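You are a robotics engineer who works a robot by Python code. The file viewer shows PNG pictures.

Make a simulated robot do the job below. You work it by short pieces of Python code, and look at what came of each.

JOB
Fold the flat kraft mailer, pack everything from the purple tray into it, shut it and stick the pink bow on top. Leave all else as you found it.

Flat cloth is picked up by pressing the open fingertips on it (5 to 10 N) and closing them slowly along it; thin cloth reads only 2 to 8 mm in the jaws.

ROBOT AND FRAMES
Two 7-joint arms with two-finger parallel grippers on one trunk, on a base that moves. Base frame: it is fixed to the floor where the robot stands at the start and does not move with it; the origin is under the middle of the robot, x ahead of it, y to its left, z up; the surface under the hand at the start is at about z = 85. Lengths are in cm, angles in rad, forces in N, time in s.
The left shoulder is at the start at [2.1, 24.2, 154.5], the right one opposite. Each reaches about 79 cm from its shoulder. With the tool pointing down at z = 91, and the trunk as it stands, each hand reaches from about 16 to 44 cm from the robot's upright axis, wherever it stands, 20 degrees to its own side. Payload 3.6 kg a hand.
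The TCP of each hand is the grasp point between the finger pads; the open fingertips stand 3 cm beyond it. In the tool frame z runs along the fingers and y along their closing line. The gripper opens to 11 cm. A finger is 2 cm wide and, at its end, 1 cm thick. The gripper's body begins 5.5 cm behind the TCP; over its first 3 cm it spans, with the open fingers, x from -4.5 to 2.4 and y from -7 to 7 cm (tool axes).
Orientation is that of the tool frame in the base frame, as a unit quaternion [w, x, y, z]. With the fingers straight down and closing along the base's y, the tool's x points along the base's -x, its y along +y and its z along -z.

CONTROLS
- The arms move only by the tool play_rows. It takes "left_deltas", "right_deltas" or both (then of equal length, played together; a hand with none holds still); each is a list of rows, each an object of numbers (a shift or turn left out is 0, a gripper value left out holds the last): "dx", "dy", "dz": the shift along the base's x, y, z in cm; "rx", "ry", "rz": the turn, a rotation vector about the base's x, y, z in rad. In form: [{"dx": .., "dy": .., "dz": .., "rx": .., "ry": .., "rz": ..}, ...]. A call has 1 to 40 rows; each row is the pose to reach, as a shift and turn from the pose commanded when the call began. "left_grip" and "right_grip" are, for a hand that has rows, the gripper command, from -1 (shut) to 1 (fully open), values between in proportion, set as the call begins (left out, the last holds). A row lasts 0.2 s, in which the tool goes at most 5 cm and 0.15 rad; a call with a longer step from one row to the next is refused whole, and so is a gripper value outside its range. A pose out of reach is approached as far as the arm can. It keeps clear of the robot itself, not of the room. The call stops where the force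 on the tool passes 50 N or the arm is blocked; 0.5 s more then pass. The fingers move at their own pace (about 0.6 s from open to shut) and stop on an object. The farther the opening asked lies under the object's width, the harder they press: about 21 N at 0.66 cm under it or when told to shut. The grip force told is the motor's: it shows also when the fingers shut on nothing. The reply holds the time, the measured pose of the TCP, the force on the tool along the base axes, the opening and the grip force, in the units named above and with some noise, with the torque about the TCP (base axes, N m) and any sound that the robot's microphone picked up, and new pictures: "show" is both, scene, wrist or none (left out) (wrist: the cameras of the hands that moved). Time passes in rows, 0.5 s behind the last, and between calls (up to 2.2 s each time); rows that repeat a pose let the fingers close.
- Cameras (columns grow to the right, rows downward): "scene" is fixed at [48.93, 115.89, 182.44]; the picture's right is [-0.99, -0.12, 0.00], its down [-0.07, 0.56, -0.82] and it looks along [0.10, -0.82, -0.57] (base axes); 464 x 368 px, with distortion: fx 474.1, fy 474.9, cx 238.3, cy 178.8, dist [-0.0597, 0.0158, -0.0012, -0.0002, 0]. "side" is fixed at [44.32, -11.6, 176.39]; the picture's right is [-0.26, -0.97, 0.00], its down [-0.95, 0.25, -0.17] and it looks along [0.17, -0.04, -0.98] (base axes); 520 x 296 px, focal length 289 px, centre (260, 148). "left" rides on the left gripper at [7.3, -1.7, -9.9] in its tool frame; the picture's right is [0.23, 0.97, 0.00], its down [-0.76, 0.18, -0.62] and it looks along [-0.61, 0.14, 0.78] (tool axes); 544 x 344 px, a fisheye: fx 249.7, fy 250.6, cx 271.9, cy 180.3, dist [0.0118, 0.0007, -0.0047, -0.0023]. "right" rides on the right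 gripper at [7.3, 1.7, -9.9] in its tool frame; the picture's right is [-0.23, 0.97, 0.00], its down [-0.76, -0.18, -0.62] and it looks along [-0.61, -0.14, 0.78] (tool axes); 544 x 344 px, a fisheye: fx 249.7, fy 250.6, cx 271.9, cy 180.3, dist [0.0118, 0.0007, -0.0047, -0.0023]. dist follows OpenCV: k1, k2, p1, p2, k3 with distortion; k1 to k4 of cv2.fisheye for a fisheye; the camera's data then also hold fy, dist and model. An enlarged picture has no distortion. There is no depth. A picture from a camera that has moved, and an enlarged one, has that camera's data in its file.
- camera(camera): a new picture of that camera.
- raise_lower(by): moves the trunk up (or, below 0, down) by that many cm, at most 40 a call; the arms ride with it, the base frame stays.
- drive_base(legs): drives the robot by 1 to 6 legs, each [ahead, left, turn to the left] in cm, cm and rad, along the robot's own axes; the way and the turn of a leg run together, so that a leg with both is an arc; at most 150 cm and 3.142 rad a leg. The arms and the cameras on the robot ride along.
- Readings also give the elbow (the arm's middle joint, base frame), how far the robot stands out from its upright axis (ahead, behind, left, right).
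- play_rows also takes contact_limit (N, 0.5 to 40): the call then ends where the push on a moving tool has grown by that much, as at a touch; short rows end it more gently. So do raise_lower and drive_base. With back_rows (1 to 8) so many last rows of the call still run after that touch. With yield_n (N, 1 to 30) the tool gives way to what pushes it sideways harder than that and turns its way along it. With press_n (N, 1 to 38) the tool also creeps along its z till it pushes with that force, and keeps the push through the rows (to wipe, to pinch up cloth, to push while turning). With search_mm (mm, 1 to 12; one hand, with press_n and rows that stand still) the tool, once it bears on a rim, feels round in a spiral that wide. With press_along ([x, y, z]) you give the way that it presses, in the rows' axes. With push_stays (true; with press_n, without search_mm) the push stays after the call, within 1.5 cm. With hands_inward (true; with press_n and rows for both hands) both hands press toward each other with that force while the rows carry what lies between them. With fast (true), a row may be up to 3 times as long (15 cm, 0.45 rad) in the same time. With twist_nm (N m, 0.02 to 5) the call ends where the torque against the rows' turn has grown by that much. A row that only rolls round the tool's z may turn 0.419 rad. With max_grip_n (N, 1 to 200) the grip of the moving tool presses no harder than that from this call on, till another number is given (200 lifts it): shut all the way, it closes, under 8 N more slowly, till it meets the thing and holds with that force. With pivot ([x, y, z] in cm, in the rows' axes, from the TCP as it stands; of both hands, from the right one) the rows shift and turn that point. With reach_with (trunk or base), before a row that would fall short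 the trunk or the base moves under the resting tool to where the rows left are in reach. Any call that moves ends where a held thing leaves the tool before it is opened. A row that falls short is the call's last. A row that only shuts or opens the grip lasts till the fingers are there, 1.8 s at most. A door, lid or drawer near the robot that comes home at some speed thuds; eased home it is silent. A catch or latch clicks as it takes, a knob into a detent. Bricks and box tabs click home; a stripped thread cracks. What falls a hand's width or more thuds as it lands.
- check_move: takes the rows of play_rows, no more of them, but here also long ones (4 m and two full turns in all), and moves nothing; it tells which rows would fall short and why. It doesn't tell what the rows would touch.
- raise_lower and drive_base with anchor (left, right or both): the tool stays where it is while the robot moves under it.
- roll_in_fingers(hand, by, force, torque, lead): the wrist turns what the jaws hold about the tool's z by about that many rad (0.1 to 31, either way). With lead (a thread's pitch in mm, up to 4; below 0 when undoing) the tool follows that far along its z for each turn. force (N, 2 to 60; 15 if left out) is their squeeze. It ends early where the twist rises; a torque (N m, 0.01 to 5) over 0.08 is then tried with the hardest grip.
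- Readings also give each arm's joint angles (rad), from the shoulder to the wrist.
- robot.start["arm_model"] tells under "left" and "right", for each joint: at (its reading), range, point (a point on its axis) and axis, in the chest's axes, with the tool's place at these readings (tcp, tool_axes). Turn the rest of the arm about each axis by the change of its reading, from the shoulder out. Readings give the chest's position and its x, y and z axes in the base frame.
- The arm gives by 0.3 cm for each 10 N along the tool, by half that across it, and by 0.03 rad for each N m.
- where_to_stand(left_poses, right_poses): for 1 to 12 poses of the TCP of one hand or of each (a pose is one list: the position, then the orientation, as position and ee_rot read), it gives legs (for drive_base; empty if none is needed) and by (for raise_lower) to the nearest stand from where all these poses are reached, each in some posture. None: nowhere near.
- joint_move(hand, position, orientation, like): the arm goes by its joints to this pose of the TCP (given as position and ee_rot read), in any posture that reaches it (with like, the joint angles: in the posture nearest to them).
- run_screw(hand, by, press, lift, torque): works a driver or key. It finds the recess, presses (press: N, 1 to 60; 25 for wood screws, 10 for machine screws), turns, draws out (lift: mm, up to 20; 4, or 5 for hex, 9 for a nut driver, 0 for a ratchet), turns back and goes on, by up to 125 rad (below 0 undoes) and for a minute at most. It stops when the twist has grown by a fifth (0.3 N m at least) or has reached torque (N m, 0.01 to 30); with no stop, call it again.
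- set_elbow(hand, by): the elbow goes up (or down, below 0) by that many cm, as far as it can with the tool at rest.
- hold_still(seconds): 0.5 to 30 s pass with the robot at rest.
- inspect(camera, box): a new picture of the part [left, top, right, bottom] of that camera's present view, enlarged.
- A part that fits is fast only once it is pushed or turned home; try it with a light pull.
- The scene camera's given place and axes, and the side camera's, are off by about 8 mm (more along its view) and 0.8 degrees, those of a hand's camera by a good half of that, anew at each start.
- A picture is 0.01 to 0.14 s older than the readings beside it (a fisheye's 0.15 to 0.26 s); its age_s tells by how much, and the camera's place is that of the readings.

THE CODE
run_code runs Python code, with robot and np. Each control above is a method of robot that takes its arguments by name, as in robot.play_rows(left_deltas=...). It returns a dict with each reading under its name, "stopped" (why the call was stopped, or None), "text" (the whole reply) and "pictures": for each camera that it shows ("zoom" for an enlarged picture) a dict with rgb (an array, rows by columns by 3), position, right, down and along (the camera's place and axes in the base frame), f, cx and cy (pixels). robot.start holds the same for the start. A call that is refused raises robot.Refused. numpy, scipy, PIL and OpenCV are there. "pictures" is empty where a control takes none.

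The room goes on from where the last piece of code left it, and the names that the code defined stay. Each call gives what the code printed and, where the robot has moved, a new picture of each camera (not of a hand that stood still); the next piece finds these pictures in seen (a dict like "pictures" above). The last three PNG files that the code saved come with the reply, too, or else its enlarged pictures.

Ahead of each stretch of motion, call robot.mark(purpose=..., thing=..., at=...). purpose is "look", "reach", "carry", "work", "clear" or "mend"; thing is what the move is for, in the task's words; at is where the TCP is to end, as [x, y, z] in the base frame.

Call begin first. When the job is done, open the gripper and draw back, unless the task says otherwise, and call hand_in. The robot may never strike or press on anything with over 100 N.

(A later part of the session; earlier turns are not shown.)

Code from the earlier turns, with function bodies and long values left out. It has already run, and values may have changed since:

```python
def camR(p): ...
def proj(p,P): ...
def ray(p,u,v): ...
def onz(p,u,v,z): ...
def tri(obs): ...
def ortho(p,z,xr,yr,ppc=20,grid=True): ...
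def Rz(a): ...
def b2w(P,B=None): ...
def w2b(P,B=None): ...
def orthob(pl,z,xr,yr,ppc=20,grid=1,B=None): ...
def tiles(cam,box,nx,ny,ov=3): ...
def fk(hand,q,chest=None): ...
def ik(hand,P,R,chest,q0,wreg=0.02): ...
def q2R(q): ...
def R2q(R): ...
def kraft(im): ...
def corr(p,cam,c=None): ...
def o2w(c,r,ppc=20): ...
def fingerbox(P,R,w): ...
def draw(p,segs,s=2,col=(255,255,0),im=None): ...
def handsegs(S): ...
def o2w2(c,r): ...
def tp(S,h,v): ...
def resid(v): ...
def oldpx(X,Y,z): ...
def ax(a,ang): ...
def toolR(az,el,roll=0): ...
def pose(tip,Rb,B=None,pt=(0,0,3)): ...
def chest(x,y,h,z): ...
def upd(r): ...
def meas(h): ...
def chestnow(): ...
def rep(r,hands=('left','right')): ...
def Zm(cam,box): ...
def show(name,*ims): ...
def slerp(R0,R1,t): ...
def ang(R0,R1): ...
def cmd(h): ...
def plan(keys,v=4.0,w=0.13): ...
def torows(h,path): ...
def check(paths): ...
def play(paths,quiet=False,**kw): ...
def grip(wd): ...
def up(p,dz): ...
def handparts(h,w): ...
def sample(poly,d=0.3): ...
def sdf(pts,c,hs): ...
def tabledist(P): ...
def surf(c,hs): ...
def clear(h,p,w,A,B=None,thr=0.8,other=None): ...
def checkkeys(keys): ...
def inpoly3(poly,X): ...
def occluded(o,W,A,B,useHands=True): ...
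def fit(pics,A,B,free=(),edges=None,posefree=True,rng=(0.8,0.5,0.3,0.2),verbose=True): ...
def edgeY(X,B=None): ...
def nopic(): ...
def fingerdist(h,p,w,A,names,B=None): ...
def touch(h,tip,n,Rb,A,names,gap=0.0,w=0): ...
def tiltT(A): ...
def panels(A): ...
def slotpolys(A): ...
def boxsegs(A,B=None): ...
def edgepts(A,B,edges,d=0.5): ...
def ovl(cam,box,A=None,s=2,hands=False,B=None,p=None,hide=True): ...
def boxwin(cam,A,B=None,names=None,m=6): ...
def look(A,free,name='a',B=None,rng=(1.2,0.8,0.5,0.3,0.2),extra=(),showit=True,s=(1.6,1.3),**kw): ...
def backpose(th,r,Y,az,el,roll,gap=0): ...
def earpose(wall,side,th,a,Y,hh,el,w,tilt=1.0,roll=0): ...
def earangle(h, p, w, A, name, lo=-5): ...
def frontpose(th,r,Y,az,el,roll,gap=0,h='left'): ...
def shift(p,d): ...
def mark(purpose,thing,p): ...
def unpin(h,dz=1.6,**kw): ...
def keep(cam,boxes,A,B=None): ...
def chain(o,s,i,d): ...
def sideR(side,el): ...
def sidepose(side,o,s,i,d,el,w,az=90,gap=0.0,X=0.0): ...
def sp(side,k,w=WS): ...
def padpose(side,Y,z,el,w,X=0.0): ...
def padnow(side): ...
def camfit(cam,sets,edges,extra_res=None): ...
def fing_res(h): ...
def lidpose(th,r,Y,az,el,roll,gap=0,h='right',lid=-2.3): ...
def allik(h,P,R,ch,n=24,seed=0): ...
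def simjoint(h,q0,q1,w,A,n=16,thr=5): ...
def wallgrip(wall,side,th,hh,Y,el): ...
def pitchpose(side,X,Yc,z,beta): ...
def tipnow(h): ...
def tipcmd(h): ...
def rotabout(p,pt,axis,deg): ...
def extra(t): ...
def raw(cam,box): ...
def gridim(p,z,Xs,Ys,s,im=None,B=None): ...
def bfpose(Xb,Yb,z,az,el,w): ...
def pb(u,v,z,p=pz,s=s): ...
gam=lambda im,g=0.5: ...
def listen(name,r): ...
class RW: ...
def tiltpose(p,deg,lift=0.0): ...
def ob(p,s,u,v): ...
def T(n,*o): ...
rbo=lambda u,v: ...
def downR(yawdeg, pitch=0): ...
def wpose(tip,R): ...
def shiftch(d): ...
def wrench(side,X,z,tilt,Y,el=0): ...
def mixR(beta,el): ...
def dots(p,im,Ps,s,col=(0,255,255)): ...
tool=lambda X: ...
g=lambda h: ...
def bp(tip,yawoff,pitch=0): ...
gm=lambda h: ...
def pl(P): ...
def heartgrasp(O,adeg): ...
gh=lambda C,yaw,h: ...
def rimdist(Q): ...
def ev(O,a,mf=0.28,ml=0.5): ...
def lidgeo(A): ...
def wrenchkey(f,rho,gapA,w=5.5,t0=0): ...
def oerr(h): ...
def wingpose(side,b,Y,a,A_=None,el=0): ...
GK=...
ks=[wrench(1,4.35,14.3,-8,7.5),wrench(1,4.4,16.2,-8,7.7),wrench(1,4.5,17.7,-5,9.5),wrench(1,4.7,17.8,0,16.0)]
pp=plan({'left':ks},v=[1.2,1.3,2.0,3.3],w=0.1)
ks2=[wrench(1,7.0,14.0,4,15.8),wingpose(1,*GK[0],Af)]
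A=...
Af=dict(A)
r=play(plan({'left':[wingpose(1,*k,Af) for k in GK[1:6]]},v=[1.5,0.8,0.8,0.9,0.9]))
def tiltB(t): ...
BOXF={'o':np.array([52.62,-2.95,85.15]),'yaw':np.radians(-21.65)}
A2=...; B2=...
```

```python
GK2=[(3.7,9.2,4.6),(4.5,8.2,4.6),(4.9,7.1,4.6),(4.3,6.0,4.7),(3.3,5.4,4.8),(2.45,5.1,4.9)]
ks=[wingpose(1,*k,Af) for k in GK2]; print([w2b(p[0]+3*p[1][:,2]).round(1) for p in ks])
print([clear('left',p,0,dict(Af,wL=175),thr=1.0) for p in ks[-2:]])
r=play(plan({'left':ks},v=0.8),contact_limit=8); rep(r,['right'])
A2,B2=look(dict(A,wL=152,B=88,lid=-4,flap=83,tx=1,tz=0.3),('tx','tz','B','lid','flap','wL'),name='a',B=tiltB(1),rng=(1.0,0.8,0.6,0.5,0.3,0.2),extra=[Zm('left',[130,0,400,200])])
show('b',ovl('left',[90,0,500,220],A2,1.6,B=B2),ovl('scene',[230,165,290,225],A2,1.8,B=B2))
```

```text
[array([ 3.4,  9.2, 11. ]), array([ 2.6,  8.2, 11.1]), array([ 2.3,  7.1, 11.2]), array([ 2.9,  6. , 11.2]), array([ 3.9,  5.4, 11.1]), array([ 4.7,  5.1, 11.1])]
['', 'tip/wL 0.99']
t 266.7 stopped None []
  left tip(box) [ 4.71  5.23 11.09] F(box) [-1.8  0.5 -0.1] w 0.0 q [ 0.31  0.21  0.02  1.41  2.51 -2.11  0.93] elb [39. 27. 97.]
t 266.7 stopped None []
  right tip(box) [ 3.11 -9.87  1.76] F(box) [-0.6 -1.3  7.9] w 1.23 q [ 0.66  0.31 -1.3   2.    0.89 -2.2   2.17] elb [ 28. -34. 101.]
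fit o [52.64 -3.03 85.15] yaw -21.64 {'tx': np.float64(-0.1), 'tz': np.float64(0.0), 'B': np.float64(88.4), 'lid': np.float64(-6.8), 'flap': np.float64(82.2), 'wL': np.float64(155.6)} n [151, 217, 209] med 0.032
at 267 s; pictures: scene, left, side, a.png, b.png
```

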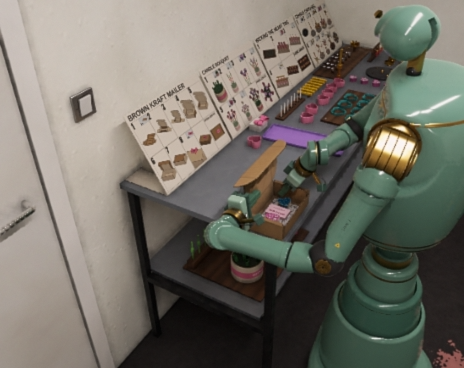

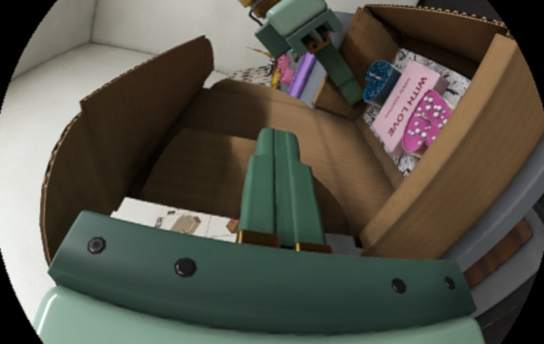

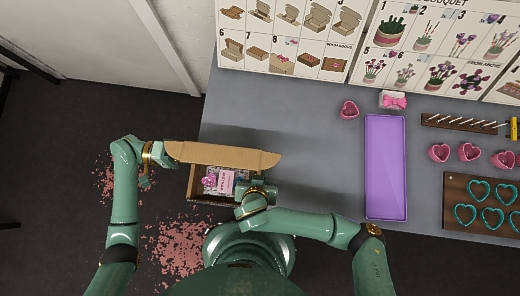

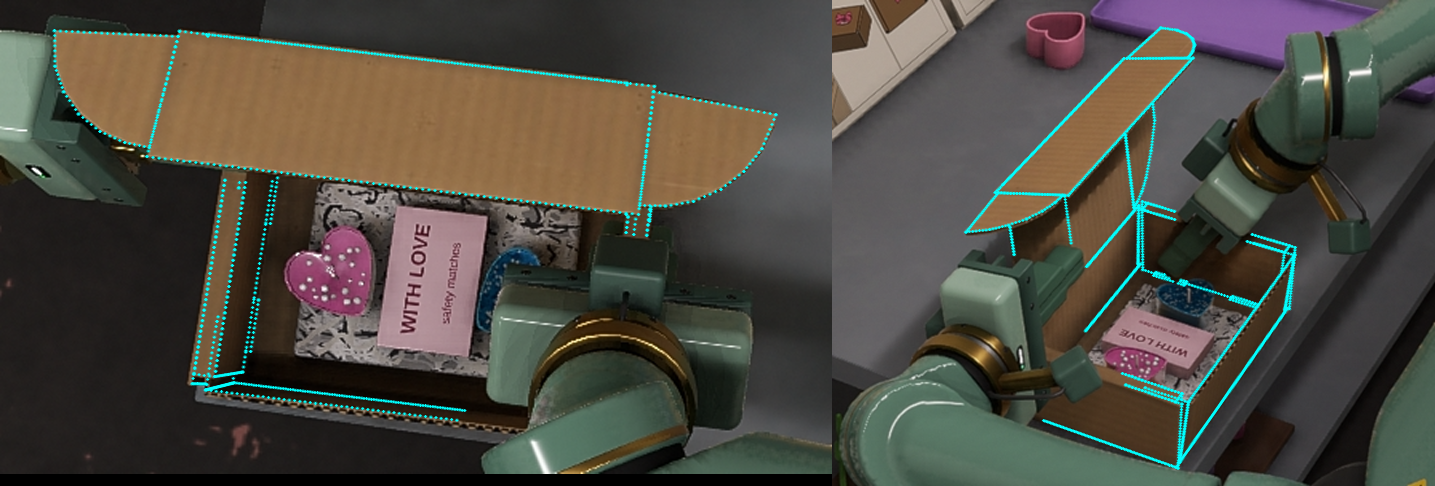

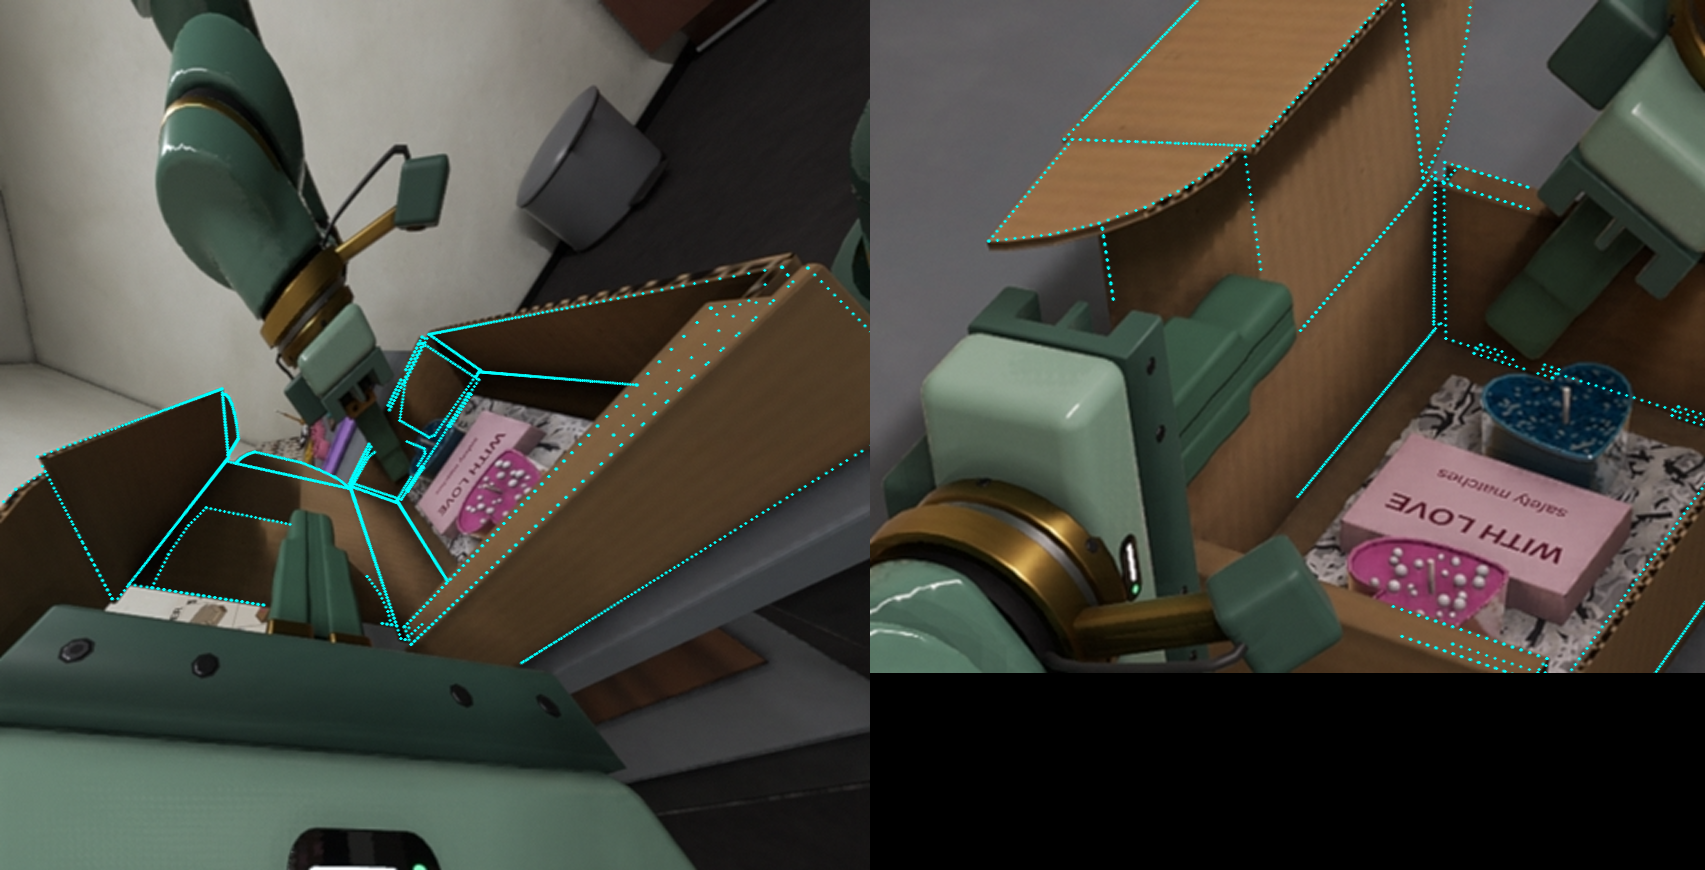

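```python
BOX=dict(BOXF); A.update(B=87,lid=-4,flap=82.5,wL=88); A.pop('tx',None); A['tz']=0.05
LH=pitchpose(1,3.2,9.85,2.45,41)
KLa=[wingpose(1,3.3,5.5,4.9,Af),wingpose(1,4.3,6.3,4.8,Af),wingpose(1,4.7,7.8,4.7,Af),wingpose(1,4.8,10.3,4.6,Af),pose((1.3,11.8,9.6),mixR(16,28)),pose((0.2,10.3,7.9),mixR(34,70)),pose((0.0,9.9,6.3),mixR(41,90)),LH]
tr=tipnow('right'); R0_=cmd('right')
def mixRR(beta,el): return ax((0,1,0),-beta)@sideR(-1,el)
KRa=[R0_,R0_,R0_,pitchpose(-1,1.9,9.7,3.9,30),pose((0.8,-11.2,7.8),mixRR(24,76)),pose((3.0,-15.6,9.6),mixRR(8,34)),wingpose(-1,-1.2,15.3,4.2,A,el=8),wingpose(-1,-1.7,14.5,4.2,A)]
pp=plan({'left':KLa,'right':KRa},v=[1.2,1.4,1.6,2.2,2.4,2.5,2.5,1.8],w=0.14); print(len(pp['left'])); r=check(pp)
for i in range(3,len(pp['left'])):
    c1=clear('left',pp['left'][i],2.6,A,thr=0.7); c2=clear('right',pp['right'][i],2.6,A,thr=0.7)
    if c1 or c2: print(i,c1,'|',c2)
print(clear('left',LH,1.25,dict(A,B=93,lid=0),thr=2.0))
```

```text
23
every row is in reach
3 tip/wL 0.01 | tip/oR 0.66 fin/oR 0.66 fin/sR 0.66 fin/iR 0.69
4  | tip/iR 0.65 fin/sR 0.65 fin/iR 0.65 tip/sR 0.65
5  | tip/sR 0.25 tip/iR 0.25 fin/iR 0.27 fin/sR 0.27
6  | tip/sR -0.05 tip/iR -0.05
7  | tip/sR -0.03 tip/iR -0.02
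17 tip/sL 0.67 tip/iL 0.67 | 
18 tip/sL 0.39 tip/iL 0.39 | 
19 tip/sL 0.45 tip/iL 0.45 | 
20 tip/sL 0.46 tip/iL 0.46 fin/sL 0.46 fin/iL 0.46 | 
21 tip/iL 0.48 fin/sL 0.48 fin/iL 0.48 tip/sL 0.49 | 
22 fin/iL 0.50 tip/iL 0.50 fin/sL 0.50 | 
tip/iL -0.18 fin/iL -0.18 fin/sL -0.18 aux/wL 0.08 tip/eBL 0.19 fin/eBL 0.19 fin/oL 0.20 tip/oL 0.20 fin/eFL 0.46 brk/sL 0.91 brk/iL 0.91 brk/oL 0.94 tip/sL 1.16 body/oL 1.20 body/sL 1.21 body/iL 1.21 body/wL 1.31 brk/eFL 1.38 body/eFL 1.45 tip/base 1.51 tip/eFL 1.63 tip/TABLE 1.79 tip/B 1.91
at 267 s; pictures: scene, side
```

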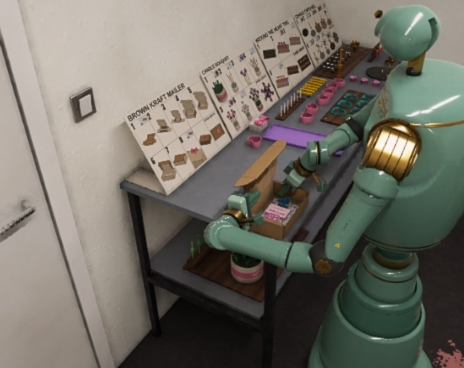

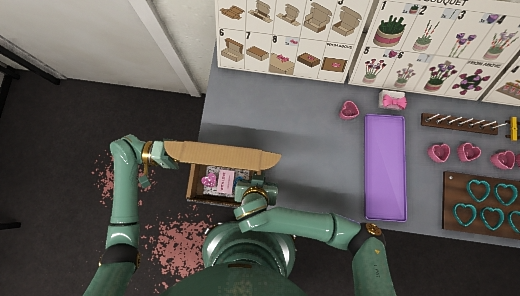

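```python
LH=pitchpose(1,2.9,9.85,2.5,42)
KLb=[pose((1.3,11.8,9.7),mixR(16,28)),pose((0.1,10.3,8.1),mixR(34,70)),pose((-0.5,9.85,6.6),mixR(42,90)),pitchpose(1,1.2,9.85,4.5,42),LH]
KRb=[pitchpose(-1,0.2,9.6,7.3,30),pose((0.8,-12.2,8.8),mixRR(20,66)),pose((3.6,-15.8,9.7),mixRR(7,30)),wingpose(-1,-1.2,15.3,4.2,A,el=7),wingpose(-1,-1.7,14.5,4.2,A)]
r=upd(robot.hold_still(seconds=3.2))
mark('reach','kraft mailer: hold the left side wall',LH)
r=play(plan({'left':KLa[:4]},v=[1.2,1.4,1.6,2.4]))
pp=plan({'left':KLb,'right':KRb},v=[2.0,2.5,2.5,2.5,1.6],w=0.14); print(len(pp['left'])); r=check(pp); bad=False
for i in range(len(pp['left'])):
    c1=clear('left',pp['left'][i],2.6,A,thr=0.45); c2=clear('right',pp['right'][i],2.8,A,thr=0.45)
    if c1 or c2: print(i,c1,'|',c2); bad|=(' -0' in c1+c2) or (' 0.0' in c1+c2) or (' 0.1' in c1+c2)
if 'every row' in r['text'] and not bad:
    r=play(pp,left_grip=grip(2.6),right_grip=grip(2.8))
A,BOX=look(A,('B','lid','flap','wL'),name='a',rng=(0.8,0.6,0.5,0.3,0.2))
```

```text
t 271.3 stopped None []
  left tip(box) [ 2.35 10.37 11.24] F(box) [-0.3 -0.4 -1.1] w 0.0 q [ 0.25  0.33  0.05  1.43  2.66 -2.17  0.94] elb [38. 31. 98.]
22
every row is in reach
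t 276.1 stopped None []
  left tip(box) [3.02 9.86 2.47] F(box) [ 0.3  0.4 -1.1] w 2.58 q [-0.21 -0.01 -0.27  2.25  0.23 -1.46  0.56] elb [21. 25. 96.]
  right tip(box) [  8.69 -14.54   9.87] F(box) [0.2 0.7 0.3] w 2.86 q [ 0.37  0.55 -0.52  1.43  2.62 -1.35  0.37] elb [ 19. -40. 101.]
fit o [52.63 -2.96 85.15] yaw -21.78 {'B': np.float64(89.2), 'lid': np.float64(-5.0), 'flap': np.float64(83.3), 'wL': np.float64(90.8)} n [146, 156] med 0.023
at 276 s; pictures: scene, right, left, side, a.png
```

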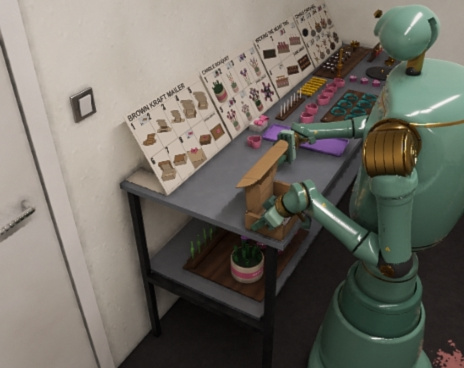

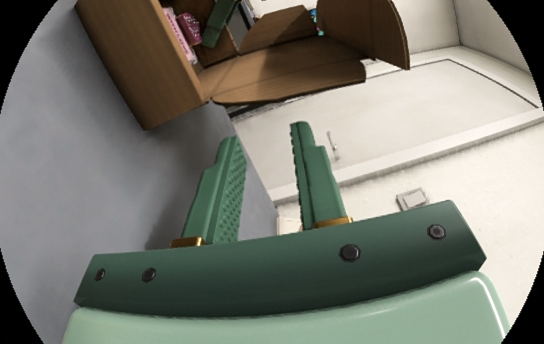

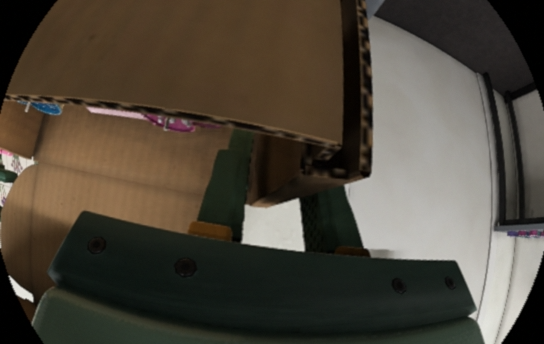

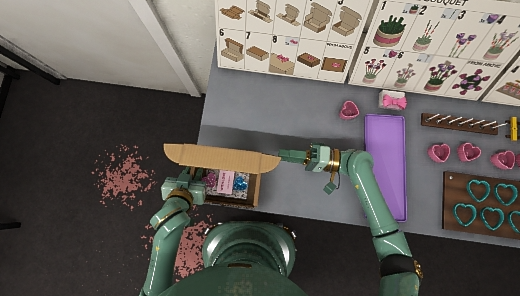

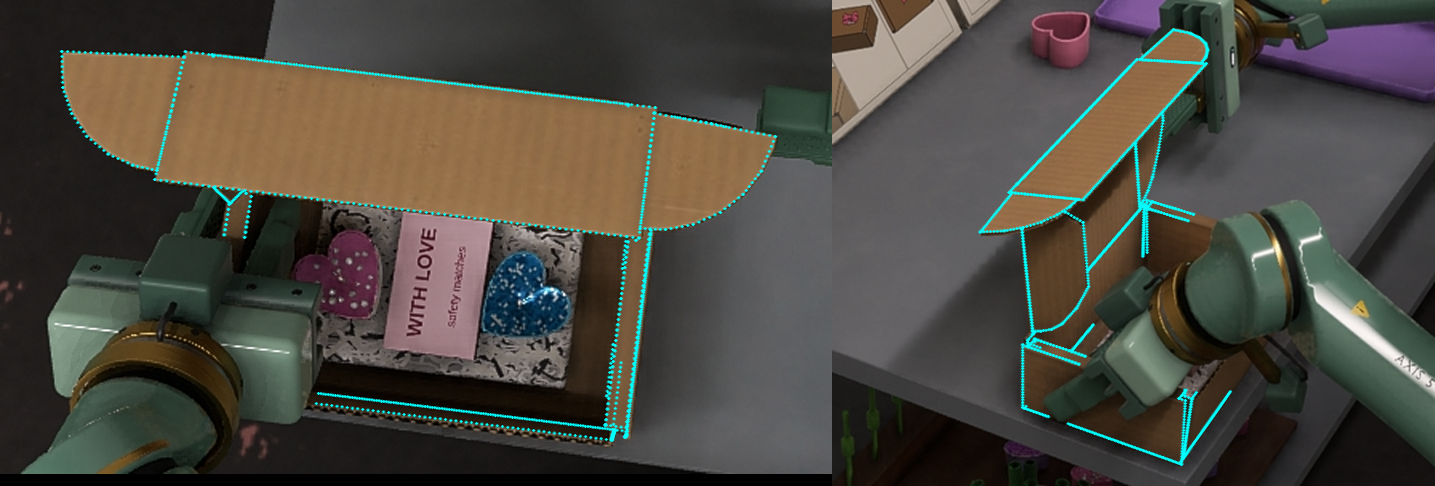

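```python
Af=dict(A,B=87,lid=-4.3)
LH2=pitchpose(1,2.9,9.68,2.5,42)
GK3=[(-1.5,12.3,4.2),(0,12.15,4.1),(1.4,11.7,4.05),(2.6,10.8,4.05),(3.6,9.4,4.1),(4.4,8.2,4.2),(4.8,7.1,4.35),(4.3,6.0,4.55),(3.3,5.4,4.75),(2.45,5.15,4.9)]
ks=[wingpose(-1,*k,Af) for k in GK3]
r=check({'right':ks}); print([clear('right',p,0,dict(Af,wR=175),thr=1.0,other=('left',LH2,1.25)) for p in ks[-2:]])
r=play({'left':[LH2,LH2,up(LH2,-0.15),up(LH2,-0.3)],'right':plan({'right':[ks[0]]},v=0.6)['right'][:4]},left_grip=-1,right_grip=-1)
mark('work','kraft mailer: crease the right lid wing',ks[-1])
r=play(plan({'right':ks[:5]},v=0.85)); rep(r,['left'])
def tiltB(t,side=-1): return {'o':b2w((0,side*10.3*(1-np.cos(np.radians(t))),0),BOXF),'yaw':BOXF['yaw']}
BOXF=dict(BOX)
A2,B2=look(dict(A,wR=70,B=92,lid=-1,tx=-2,tz=0.45),('tx','tz','B','lid','flap','wR'),name='a',B=tiltB(2,1),rng=(1.0,0.8,0.6,0.5,0.3,0.2),extra=[Zm('right',[130,0,430,200])])
```

```text
every row is in reach
['', '']
t 277.4 stopped None []
  left tip(box) [2.78 9.55 2.41] F(box) [1.6 1.4 5.7] w 1.24 q [-0.22 -0.01 -0.27  2.25  0.22 -1.46  0.56] elb [21. 24. 96.]
  right tip(box) [  8.6  -12.34   9.92] F(box) [ 0.8 -0.7 -0.4] w 0.01 q [ 0.38  0.52 -0.54  1.44  2.57 -1.3   0.38] elb [ 19. -39. 101.]
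t 279.9 stopped None []
  right tip(box) [ 3.62 -9.57 10.29] F(box) [ 2.2 -1.8 -0.4] w 0.01 q [ 0.25  0.54 -0.55  1.67  2.44 -1.13  0.39] elb [ 16. -38.  99.]
t 279.9 stopped None []
  left tip(box) [2.75 9.55 2.4 ] F(box) [-1.2  1.1  5.7] w 1.24 q [-0.22 -0.01 -0.27  2.25  0.23 -1.46  0.55] elb [21. 24. 96.]
fit o [52.28 -2.87 85.15] yaw -22.49 {'tx': np.float64(-2.1), 'tz': np.float64(0.4), 'B': np.float64(91.7), 'lid': np.float64(1.9), 'flap': np.float64(82.6), 'wR': np.float64(71.9)} n [119, 162, 272] med 0.043
at 280 s; pictures: scene, right, left, side, a.png
```

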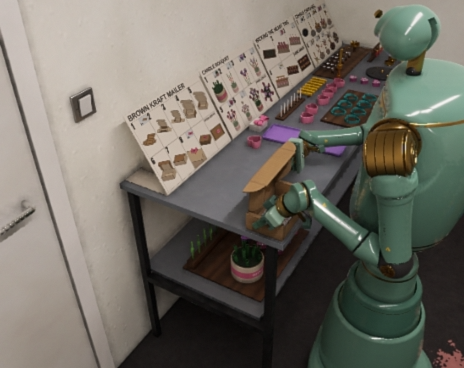

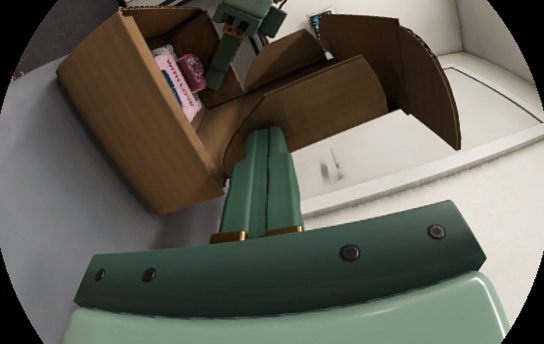

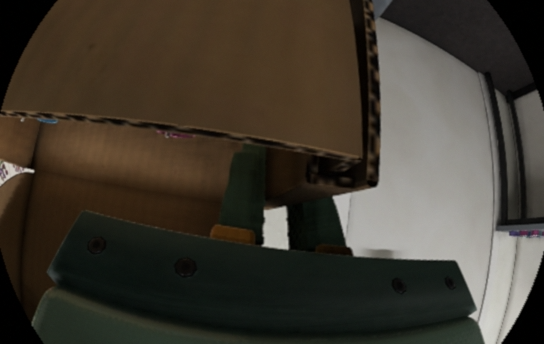

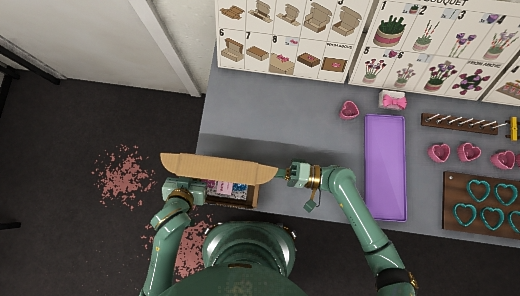

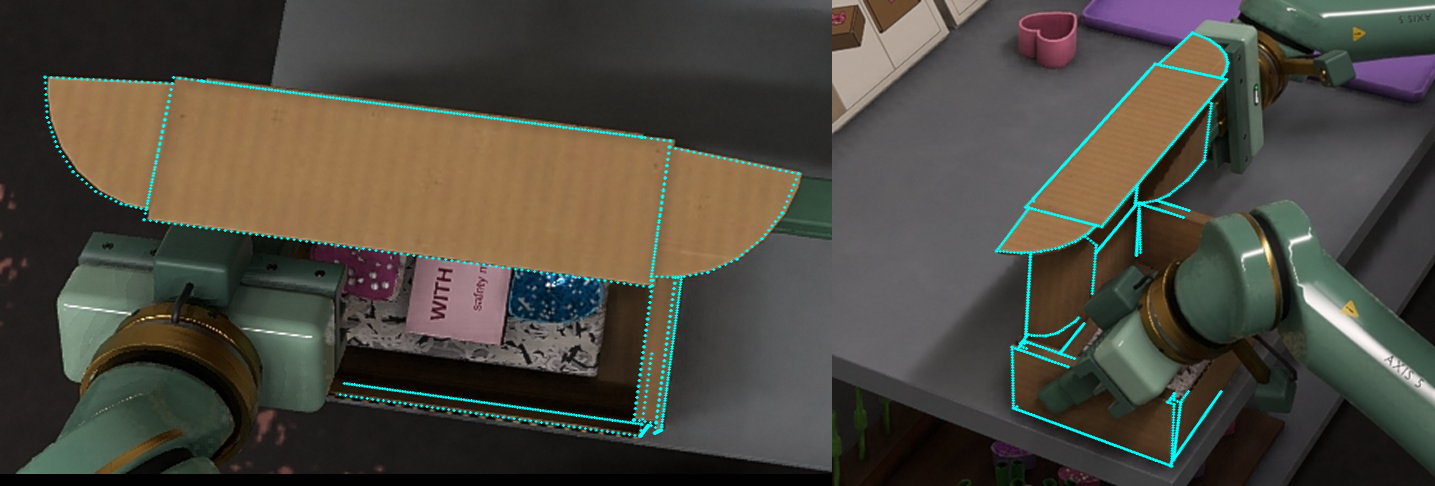

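```python
ks2=[shift(p,(-0.3*(1-i/4),0,0)) for i,p in enumerate(ks[5:])]
r=play(plan({'right':ks2},v=0.8),contact_limit=8); rep(r,['left'])
A2,B2=look(dict(A,wR=155,B=88,lid=-6,tx=0,tz=0.05),('tx','tz','B','lid','flap','wR'),name='a',B=BOXF,rng=(0.8,0.6,0.5,0.3,0.2),extra=[Zm('right',[130,0,430,200])])
show('b',ovl('right',[90,0,500,220],A2,1.6,B=B2))
```

```text
t 282.9 stopped None []
  right tip(box) [ 4.67 -5.14 11.17] F(box) [-0.6 -1.2  0.3] w 0.01 q [ 0.32  0.44 -0.62  1.63  2.35 -1.07  0.43] elb [ 19. -37.  99.]
t 282.9 stopped None []
  left tip(box) [2.78 9.61 2.41] F(box) [-0.   1.7  6.1] w 1.24 q [-0.22 -0.02 -0.27  2.24  0.22 -1.46  0.56] elb [21. 24. 96.]
fit o [52.61 -3.1  85.15] yaw -21.34 {'tx': np.float64(-0.5), 'tz': np.float64(0.1), 'B': np.float64(88.4), 'lid': np.float64(-7.1), 'flap': np.float64(83.2), 'wR': np.float64(155.9)} n [150, 165, 218] med 0.042
at 283 s; pictures: scene, right, side, a.png, b.png
```

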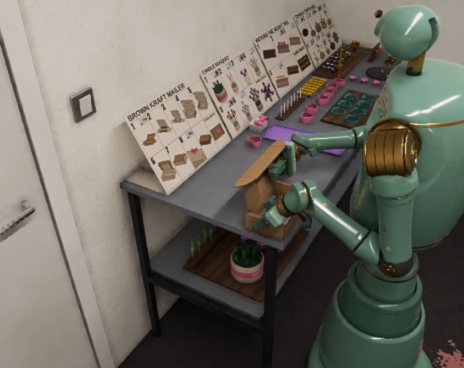

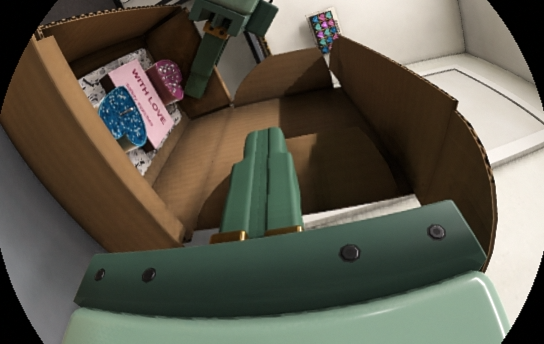

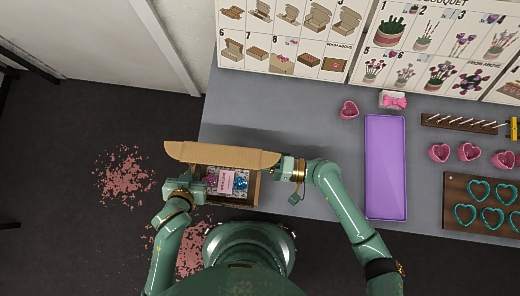

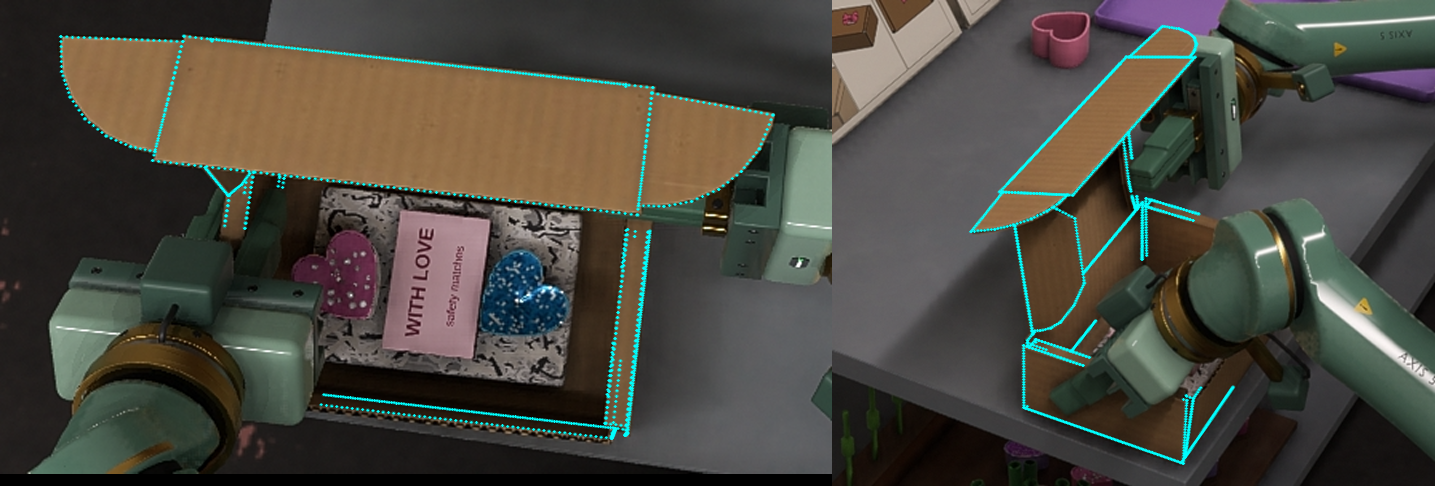

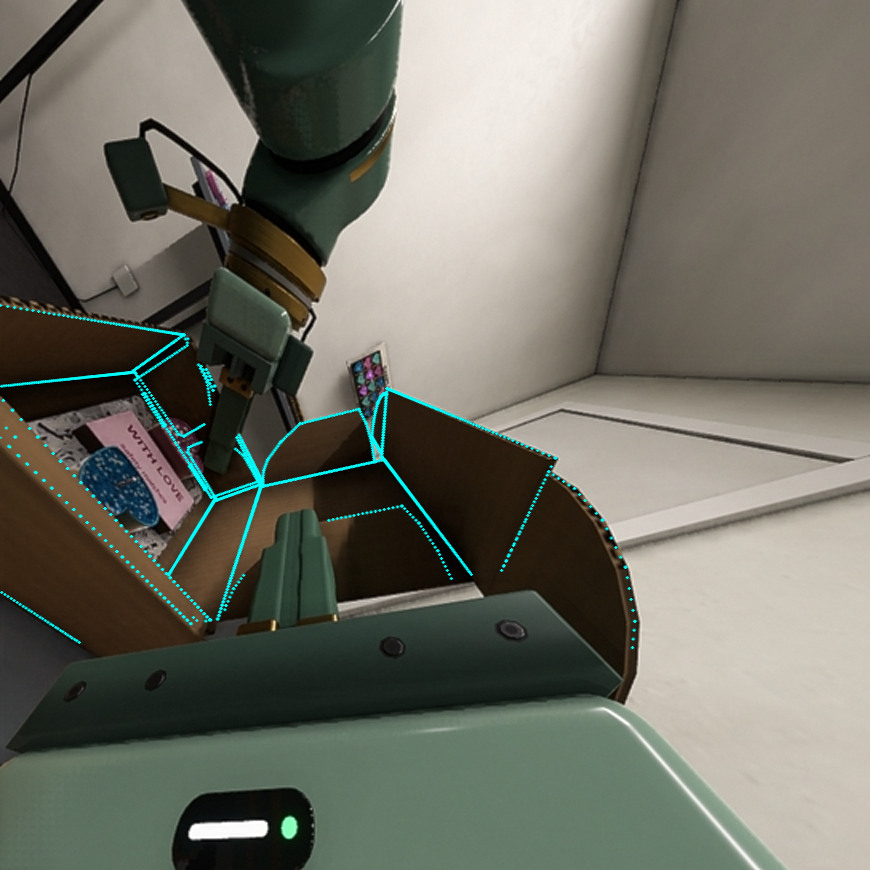

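```python
BOX=dict(BOXF); A.update(B=88.6,lid=-5,flap=83,wL=91,wR=91)
BN={'o':b2w((8.5,-1.5,0)),'yaw':BOX['yaw']}; print(BN)
def flapframe(C,psi):
    s,c=np.sin(np.radians(psi)),np.cos(np.radians(psi)); return np.array([C[0],0,C[1]]),np.array([-c,0,-s]),np.array([s,0,-c])
def pinchpose(C,psi,c,u0=2.3,d=1.35,B=None,dY=0):
    O,u,v=flapframe(C,psi); e=np.cos(np.radians(c))*np.array([0,1.,0])+np.sin(np.radians(c))*v
    return pose(O+[0,9.88+dY,0]+u0*u+d*e,np.c_[e,np.cross(-u,e),-u],B)
def stateof(lam,psi,Bw=92.7,**k): return dict(A,B=Bw,lid=180-lam-Bw,flap=psi+lam,**k)
def Cof(lam,Bw=92.7): return lidgeo({'B':Bw,'lid':180-lam-Bw})[1]
H1,C0,al,e_=lidgeo(A); psi0=A['flap']-(180-al); print(C0,psi0)
Lh=cmd('left'); d=BN['o']-BOX['o']; Lmoved=(Lh[0]+d+[0,0,0.3],Lh[1])
pre=pinchpose(C0,psi0,0,u0=7.0,B=BN)
path=[Lmoved,pose((-0.6,9.7,6.6),mixR(44,90),BN),pose((-1.0,11.0,13),slerp(mixR(44,90),Rz(BN['yaw']).T@pre[1],0.45),BN),pre,pinchpose(C0,psi0,0,B=BN),pinchpose(Cof(90),-8,45,B=BN),pinchpose(Cof(88),-7,93,B=BN)]
sts=[A,A,A,A,A,stateof(90,-8,cL=45),stateof(88,-7,cL=93)]
for lam,psi in((66,-2),(45,0),(30,0),(24,2),(14,8),(10,12)):
    path.append(pinchpose(Cof(lam),psi,93,B=BN)); sts.append(stateof(lam,psi,cL=93,cR=90))
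r=check({'left':path})
for p,s_ in zip(path[1:],sts[1:]): print(w2b(p[0]+3*p[1][:,2],BN).round(1),clear('left',p,2.4 if s_ is A else 0.27,s_,BN,thr=1.5))
```

```text
{'o': array([59.97 , -7.511, 85.15 ]), 'yaw': np.float64(-0.3801194341065736)}
[ 7.688 18.445] -13.400000000000006
every row is in reach
[-0.6  9.7  6.6] tip/sL 0.55 tip/iL 0.55 tip/oL 0.62 tip/eFL 1.31 fin/sL 1.41 fin/iL 1.41 fin/oL 1.45
[-1. 11. 13.] 
[ 0.9 11.2 20.1] 
[ 5.5 11.2 19. ] fin/cL 1.05 tip/cL 1.05 fin/flap 1.08 tip/flap 1.10 fin/wL 1.34 tip/wL 1.40
[ 3.5 10.8 17.9] tip/cL -0.00 fin/cL -0.00 fin/flap 0.17 tip/flap 0.27 tip/wL 0.66 fin/wL 0.85
[ 3.   9.8 17.5] tip/wL -0.19 tip/cL 0.01 fin/cL 0.01 fin/flap 0.08 fin/wL 0.15 tip/flap 0.20
[-1.6  9.8 16.2] tip/cL 0.01 fin/cL 0.01 fin/flap 0.08 tip/wL 0.18 tip/flap 0.20
[-5.3  9.8 13.5] tip/cL 0.01 fin/cL 0.01 fin/flap 0.08 tip/flap 0.20 tip/wL 1.26
[-7.3  9.8 10.9] tip/cL 0.01 fin/cL 0.01 fin/flap 0.08 tip/flap 0.20
[-7.9  9.8  9.6] tip/cL 0.01 fin/cL 0.01 fin/flap 0.08 tip/flap 0.20
[-8.4  9.8  7.3] tip/cL 0.01 fin/cL 0.01 fin/flap 0.08 tip/flap 0.20
[-8.5  9.8  6.3] tip/cL 0.01 fin/cL 0.01 fin/flap 0.08 tip/flap 0.20
at 283 s; pictures: scene, side
```

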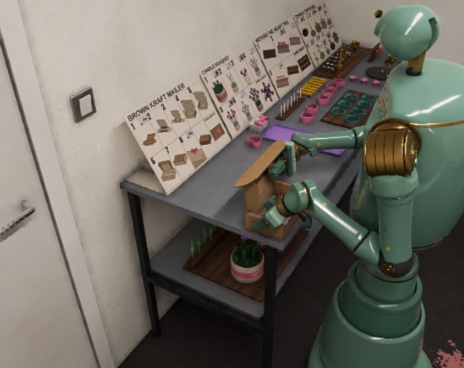

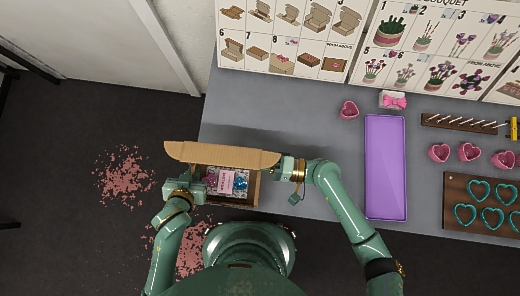

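```python
r=upd(robot.hold_still(seconds=3.0))
mark('clear','kraft mailer: right lid wing',pose((-7.2,-17.5,14.5),sideR(-1,25),BN))
r=play(plan({'right':[wingpose(-1,*k,Af) for k in((3.3,5.5,4.9),(4.3,6.3,4.8),(4.7,7.8,4.7),(4.9,11.0,4.6))]},v=[1.2,1.4,1.6,2.4]))
Rw=pose((-7.2,-17.5,14.5),sideR(-1,25),BN)
Lm1=(Lh[0]+0.08*d+[0,0,0.3],Lh[1]); Lm2=rotabout((Lh[0]+d+[0,0,0.22],Lh[1]),(0,0,3),(1,0,0),-1.2)
pp=plan({'left':[Lm1,Lm2],'right':[shift(cmd('right'),(0,-1.8,0.2)),Rw]},v=[1.8,1.3],w=0.1); r=check(pp)
if 'every row' in r['text']:
    mark('carry','kraft mailer: slide it in from the table edge',Lm2)
    r=play(pp)
    BOX=BN
    A,BOX=look(A,('B','lid','flap','wL','wR'),name='a',rng=(0.8,0.6,0.5,0.3,0.2),extra=[Zm('right',[200,0,500,260])])
    show('b',ovl('right',[150,0,520,300],A,1.5),ovl('left',[200,0,420,220],None,1.5))
```

```text
t 287.3 stopped None []
  right tip(box) [  2.28 -10.95  11.18] F(box) [ 0.7 -0.2  0.2] w 0.01 q [ 0.2   0.59 -0.52  1.74  2.46 -1.13  0.39] elb [ 14. -39. 100.]
every row is in reach
t 289.5 stopped None []
  left tip(box) [11.23  8.14  2.35] F(box) [-1.4  0.4  1.8] w 1.24 q [ 0.06 -0.05 -0.28  1.99  0.26 -1.48  0.6 ] elb [29. 21. 95.]
  right tip(box) [  1.43 -18.99  14.4 ] F(box) [-1.  -0.4  0.4] w 0.01 q [ 0.29  1.01 -0.52  2.08  2.19 -1.05  0.74] elb [ 12. -49. 109.]
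fit o [59.7  -7.45 85.15] yaw -21.44 {'B': np.float64(89.9), 'lid': np.float64(-7.6), 'flap': np.float64(85.1), 'wL': np.float64(89.8), 'wR': np.float64(88.7)} n [174, 163, 229] med 0.058
at 289 s; pictures: scene, right, left, side, a.png, b.png
```

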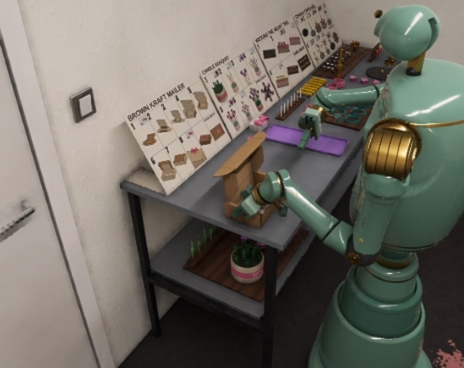

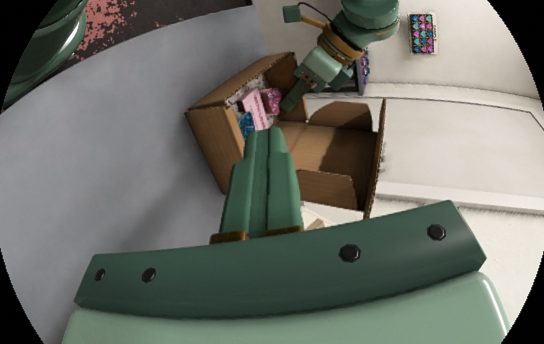

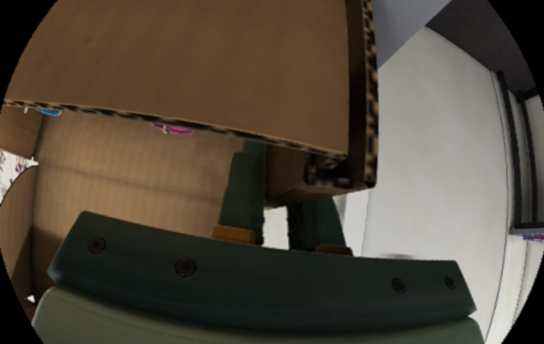

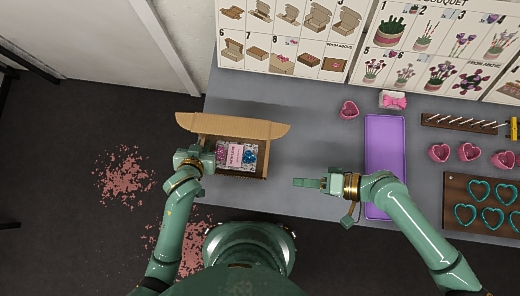

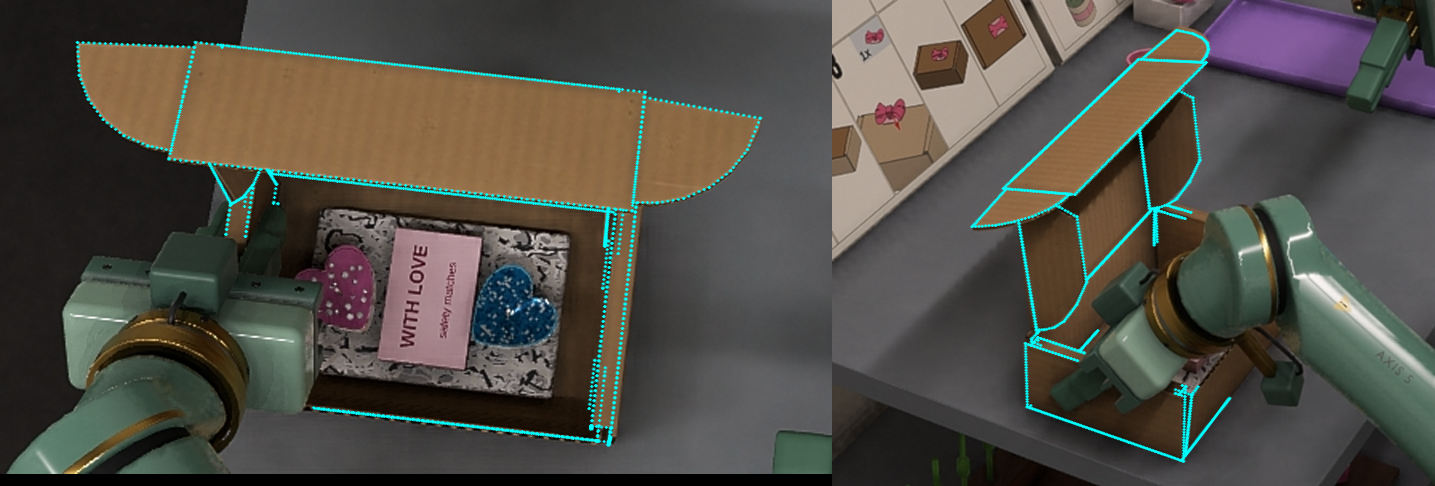

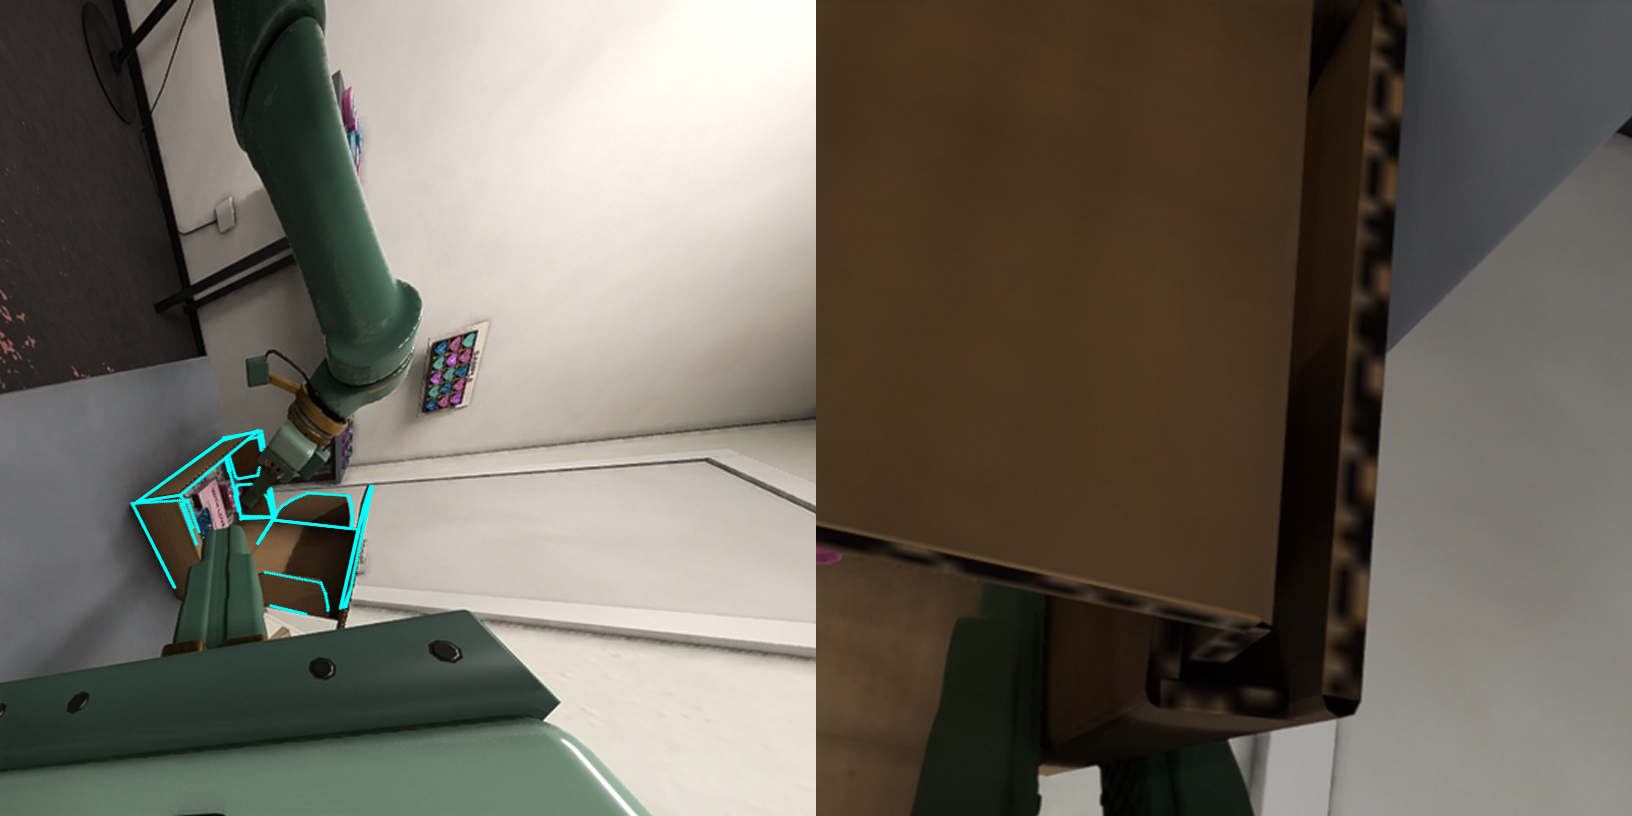

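```python
H1,C0,al,e_=lidgeo(A); psi0=A['flap']-(180-al); print(C0,psi0)
pre=pinchpose(C0,psi0,0,u0=7.0)
ks=[pitchpose(1,1.4,9.7,4.4,43),pose((-0.6,9.7,6.9),mixR(45,90)),pose((-1.0,11.0,13),slerp(mixR(45,90),Rz(BOX['yaw']).T@pre[1],0.45)),pre]
pp=plan({'left':ks},v=[1.5,2.0,2.5,2.5],w=0.14); print(len(pp['left'])); r=check(pp); bad=False
for i,p in enumerate(pp['left']):
    c=clear('left',p,2.5,A,thr=0.8)
    if c: print(i,c); bad|=(' -0' in c) or (' 0.0' in c) or (' 0.1' in c)
if 'every row' in r['text'] and not bad:
    mark('reach','kraft mailer: left ear of the lid flap',pinchpose(C0,psi0,0))
    r=play(pp,left_grip=grip(2.5))
    A,BOX=look(A,('B','lid','flap','cL','F'),name='a',rng=(0.6,0.5,0.3,0.2),extra=[Zm('right',[170,40,420,240]),Zm('left',[150,0,420,220])])
    show('b',ovl('left',[130,0,430,260],A,1.5,hands=True)); print(oerr('left'))
```

```text
[ 7.841 18.411] -12.63000000000001
17
every row is in reach
0 fin/sL 0.56 fin/iL 0.56 tip/iL 0.57 tip/sL 0.64 tip/oL 0.67 fin/oL 0.69
1 tip/iL 0.60 tip/sL 0.60 fin/sL 0.60 fin/iL 0.60 tip/oL 0.67 fin/oL 0.67
2 tip/iL 0.60 tip/sL 0.60 tip/oL 0.67 fin/iL 0.72 fin/sL 0.72 fin/oL 0.78
3 tip/iL 0.63 tip/sL 0.63 tip/oL 0.71
t 293.3 stopped None []
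  left tip(box) [ 0.92 11.18 19.94] F(box) [-0.   0.3  0.1] w 2.44 q [ 0.3   0.64 -0.85  2.41 -0.11 -1.46 -0.11] elb [ 40.  38. 101.]
fit o [59.64 -7.52 85.15] yaw -21.75 {'B': np.float64(89.5), 'lid': np.float64(-6.3), 'flap': np.float64(84.1), 'cL': np.float64(3.9), 'F': np.float64(85.5)} n [250, 146, 235, 54] med 0.050
(array([-0.09, -0.06,  0.  ]), array([-0. ,  0.2,  0.2]))
at 293 s; pictures: scene, left, side, a.png, b.png
```

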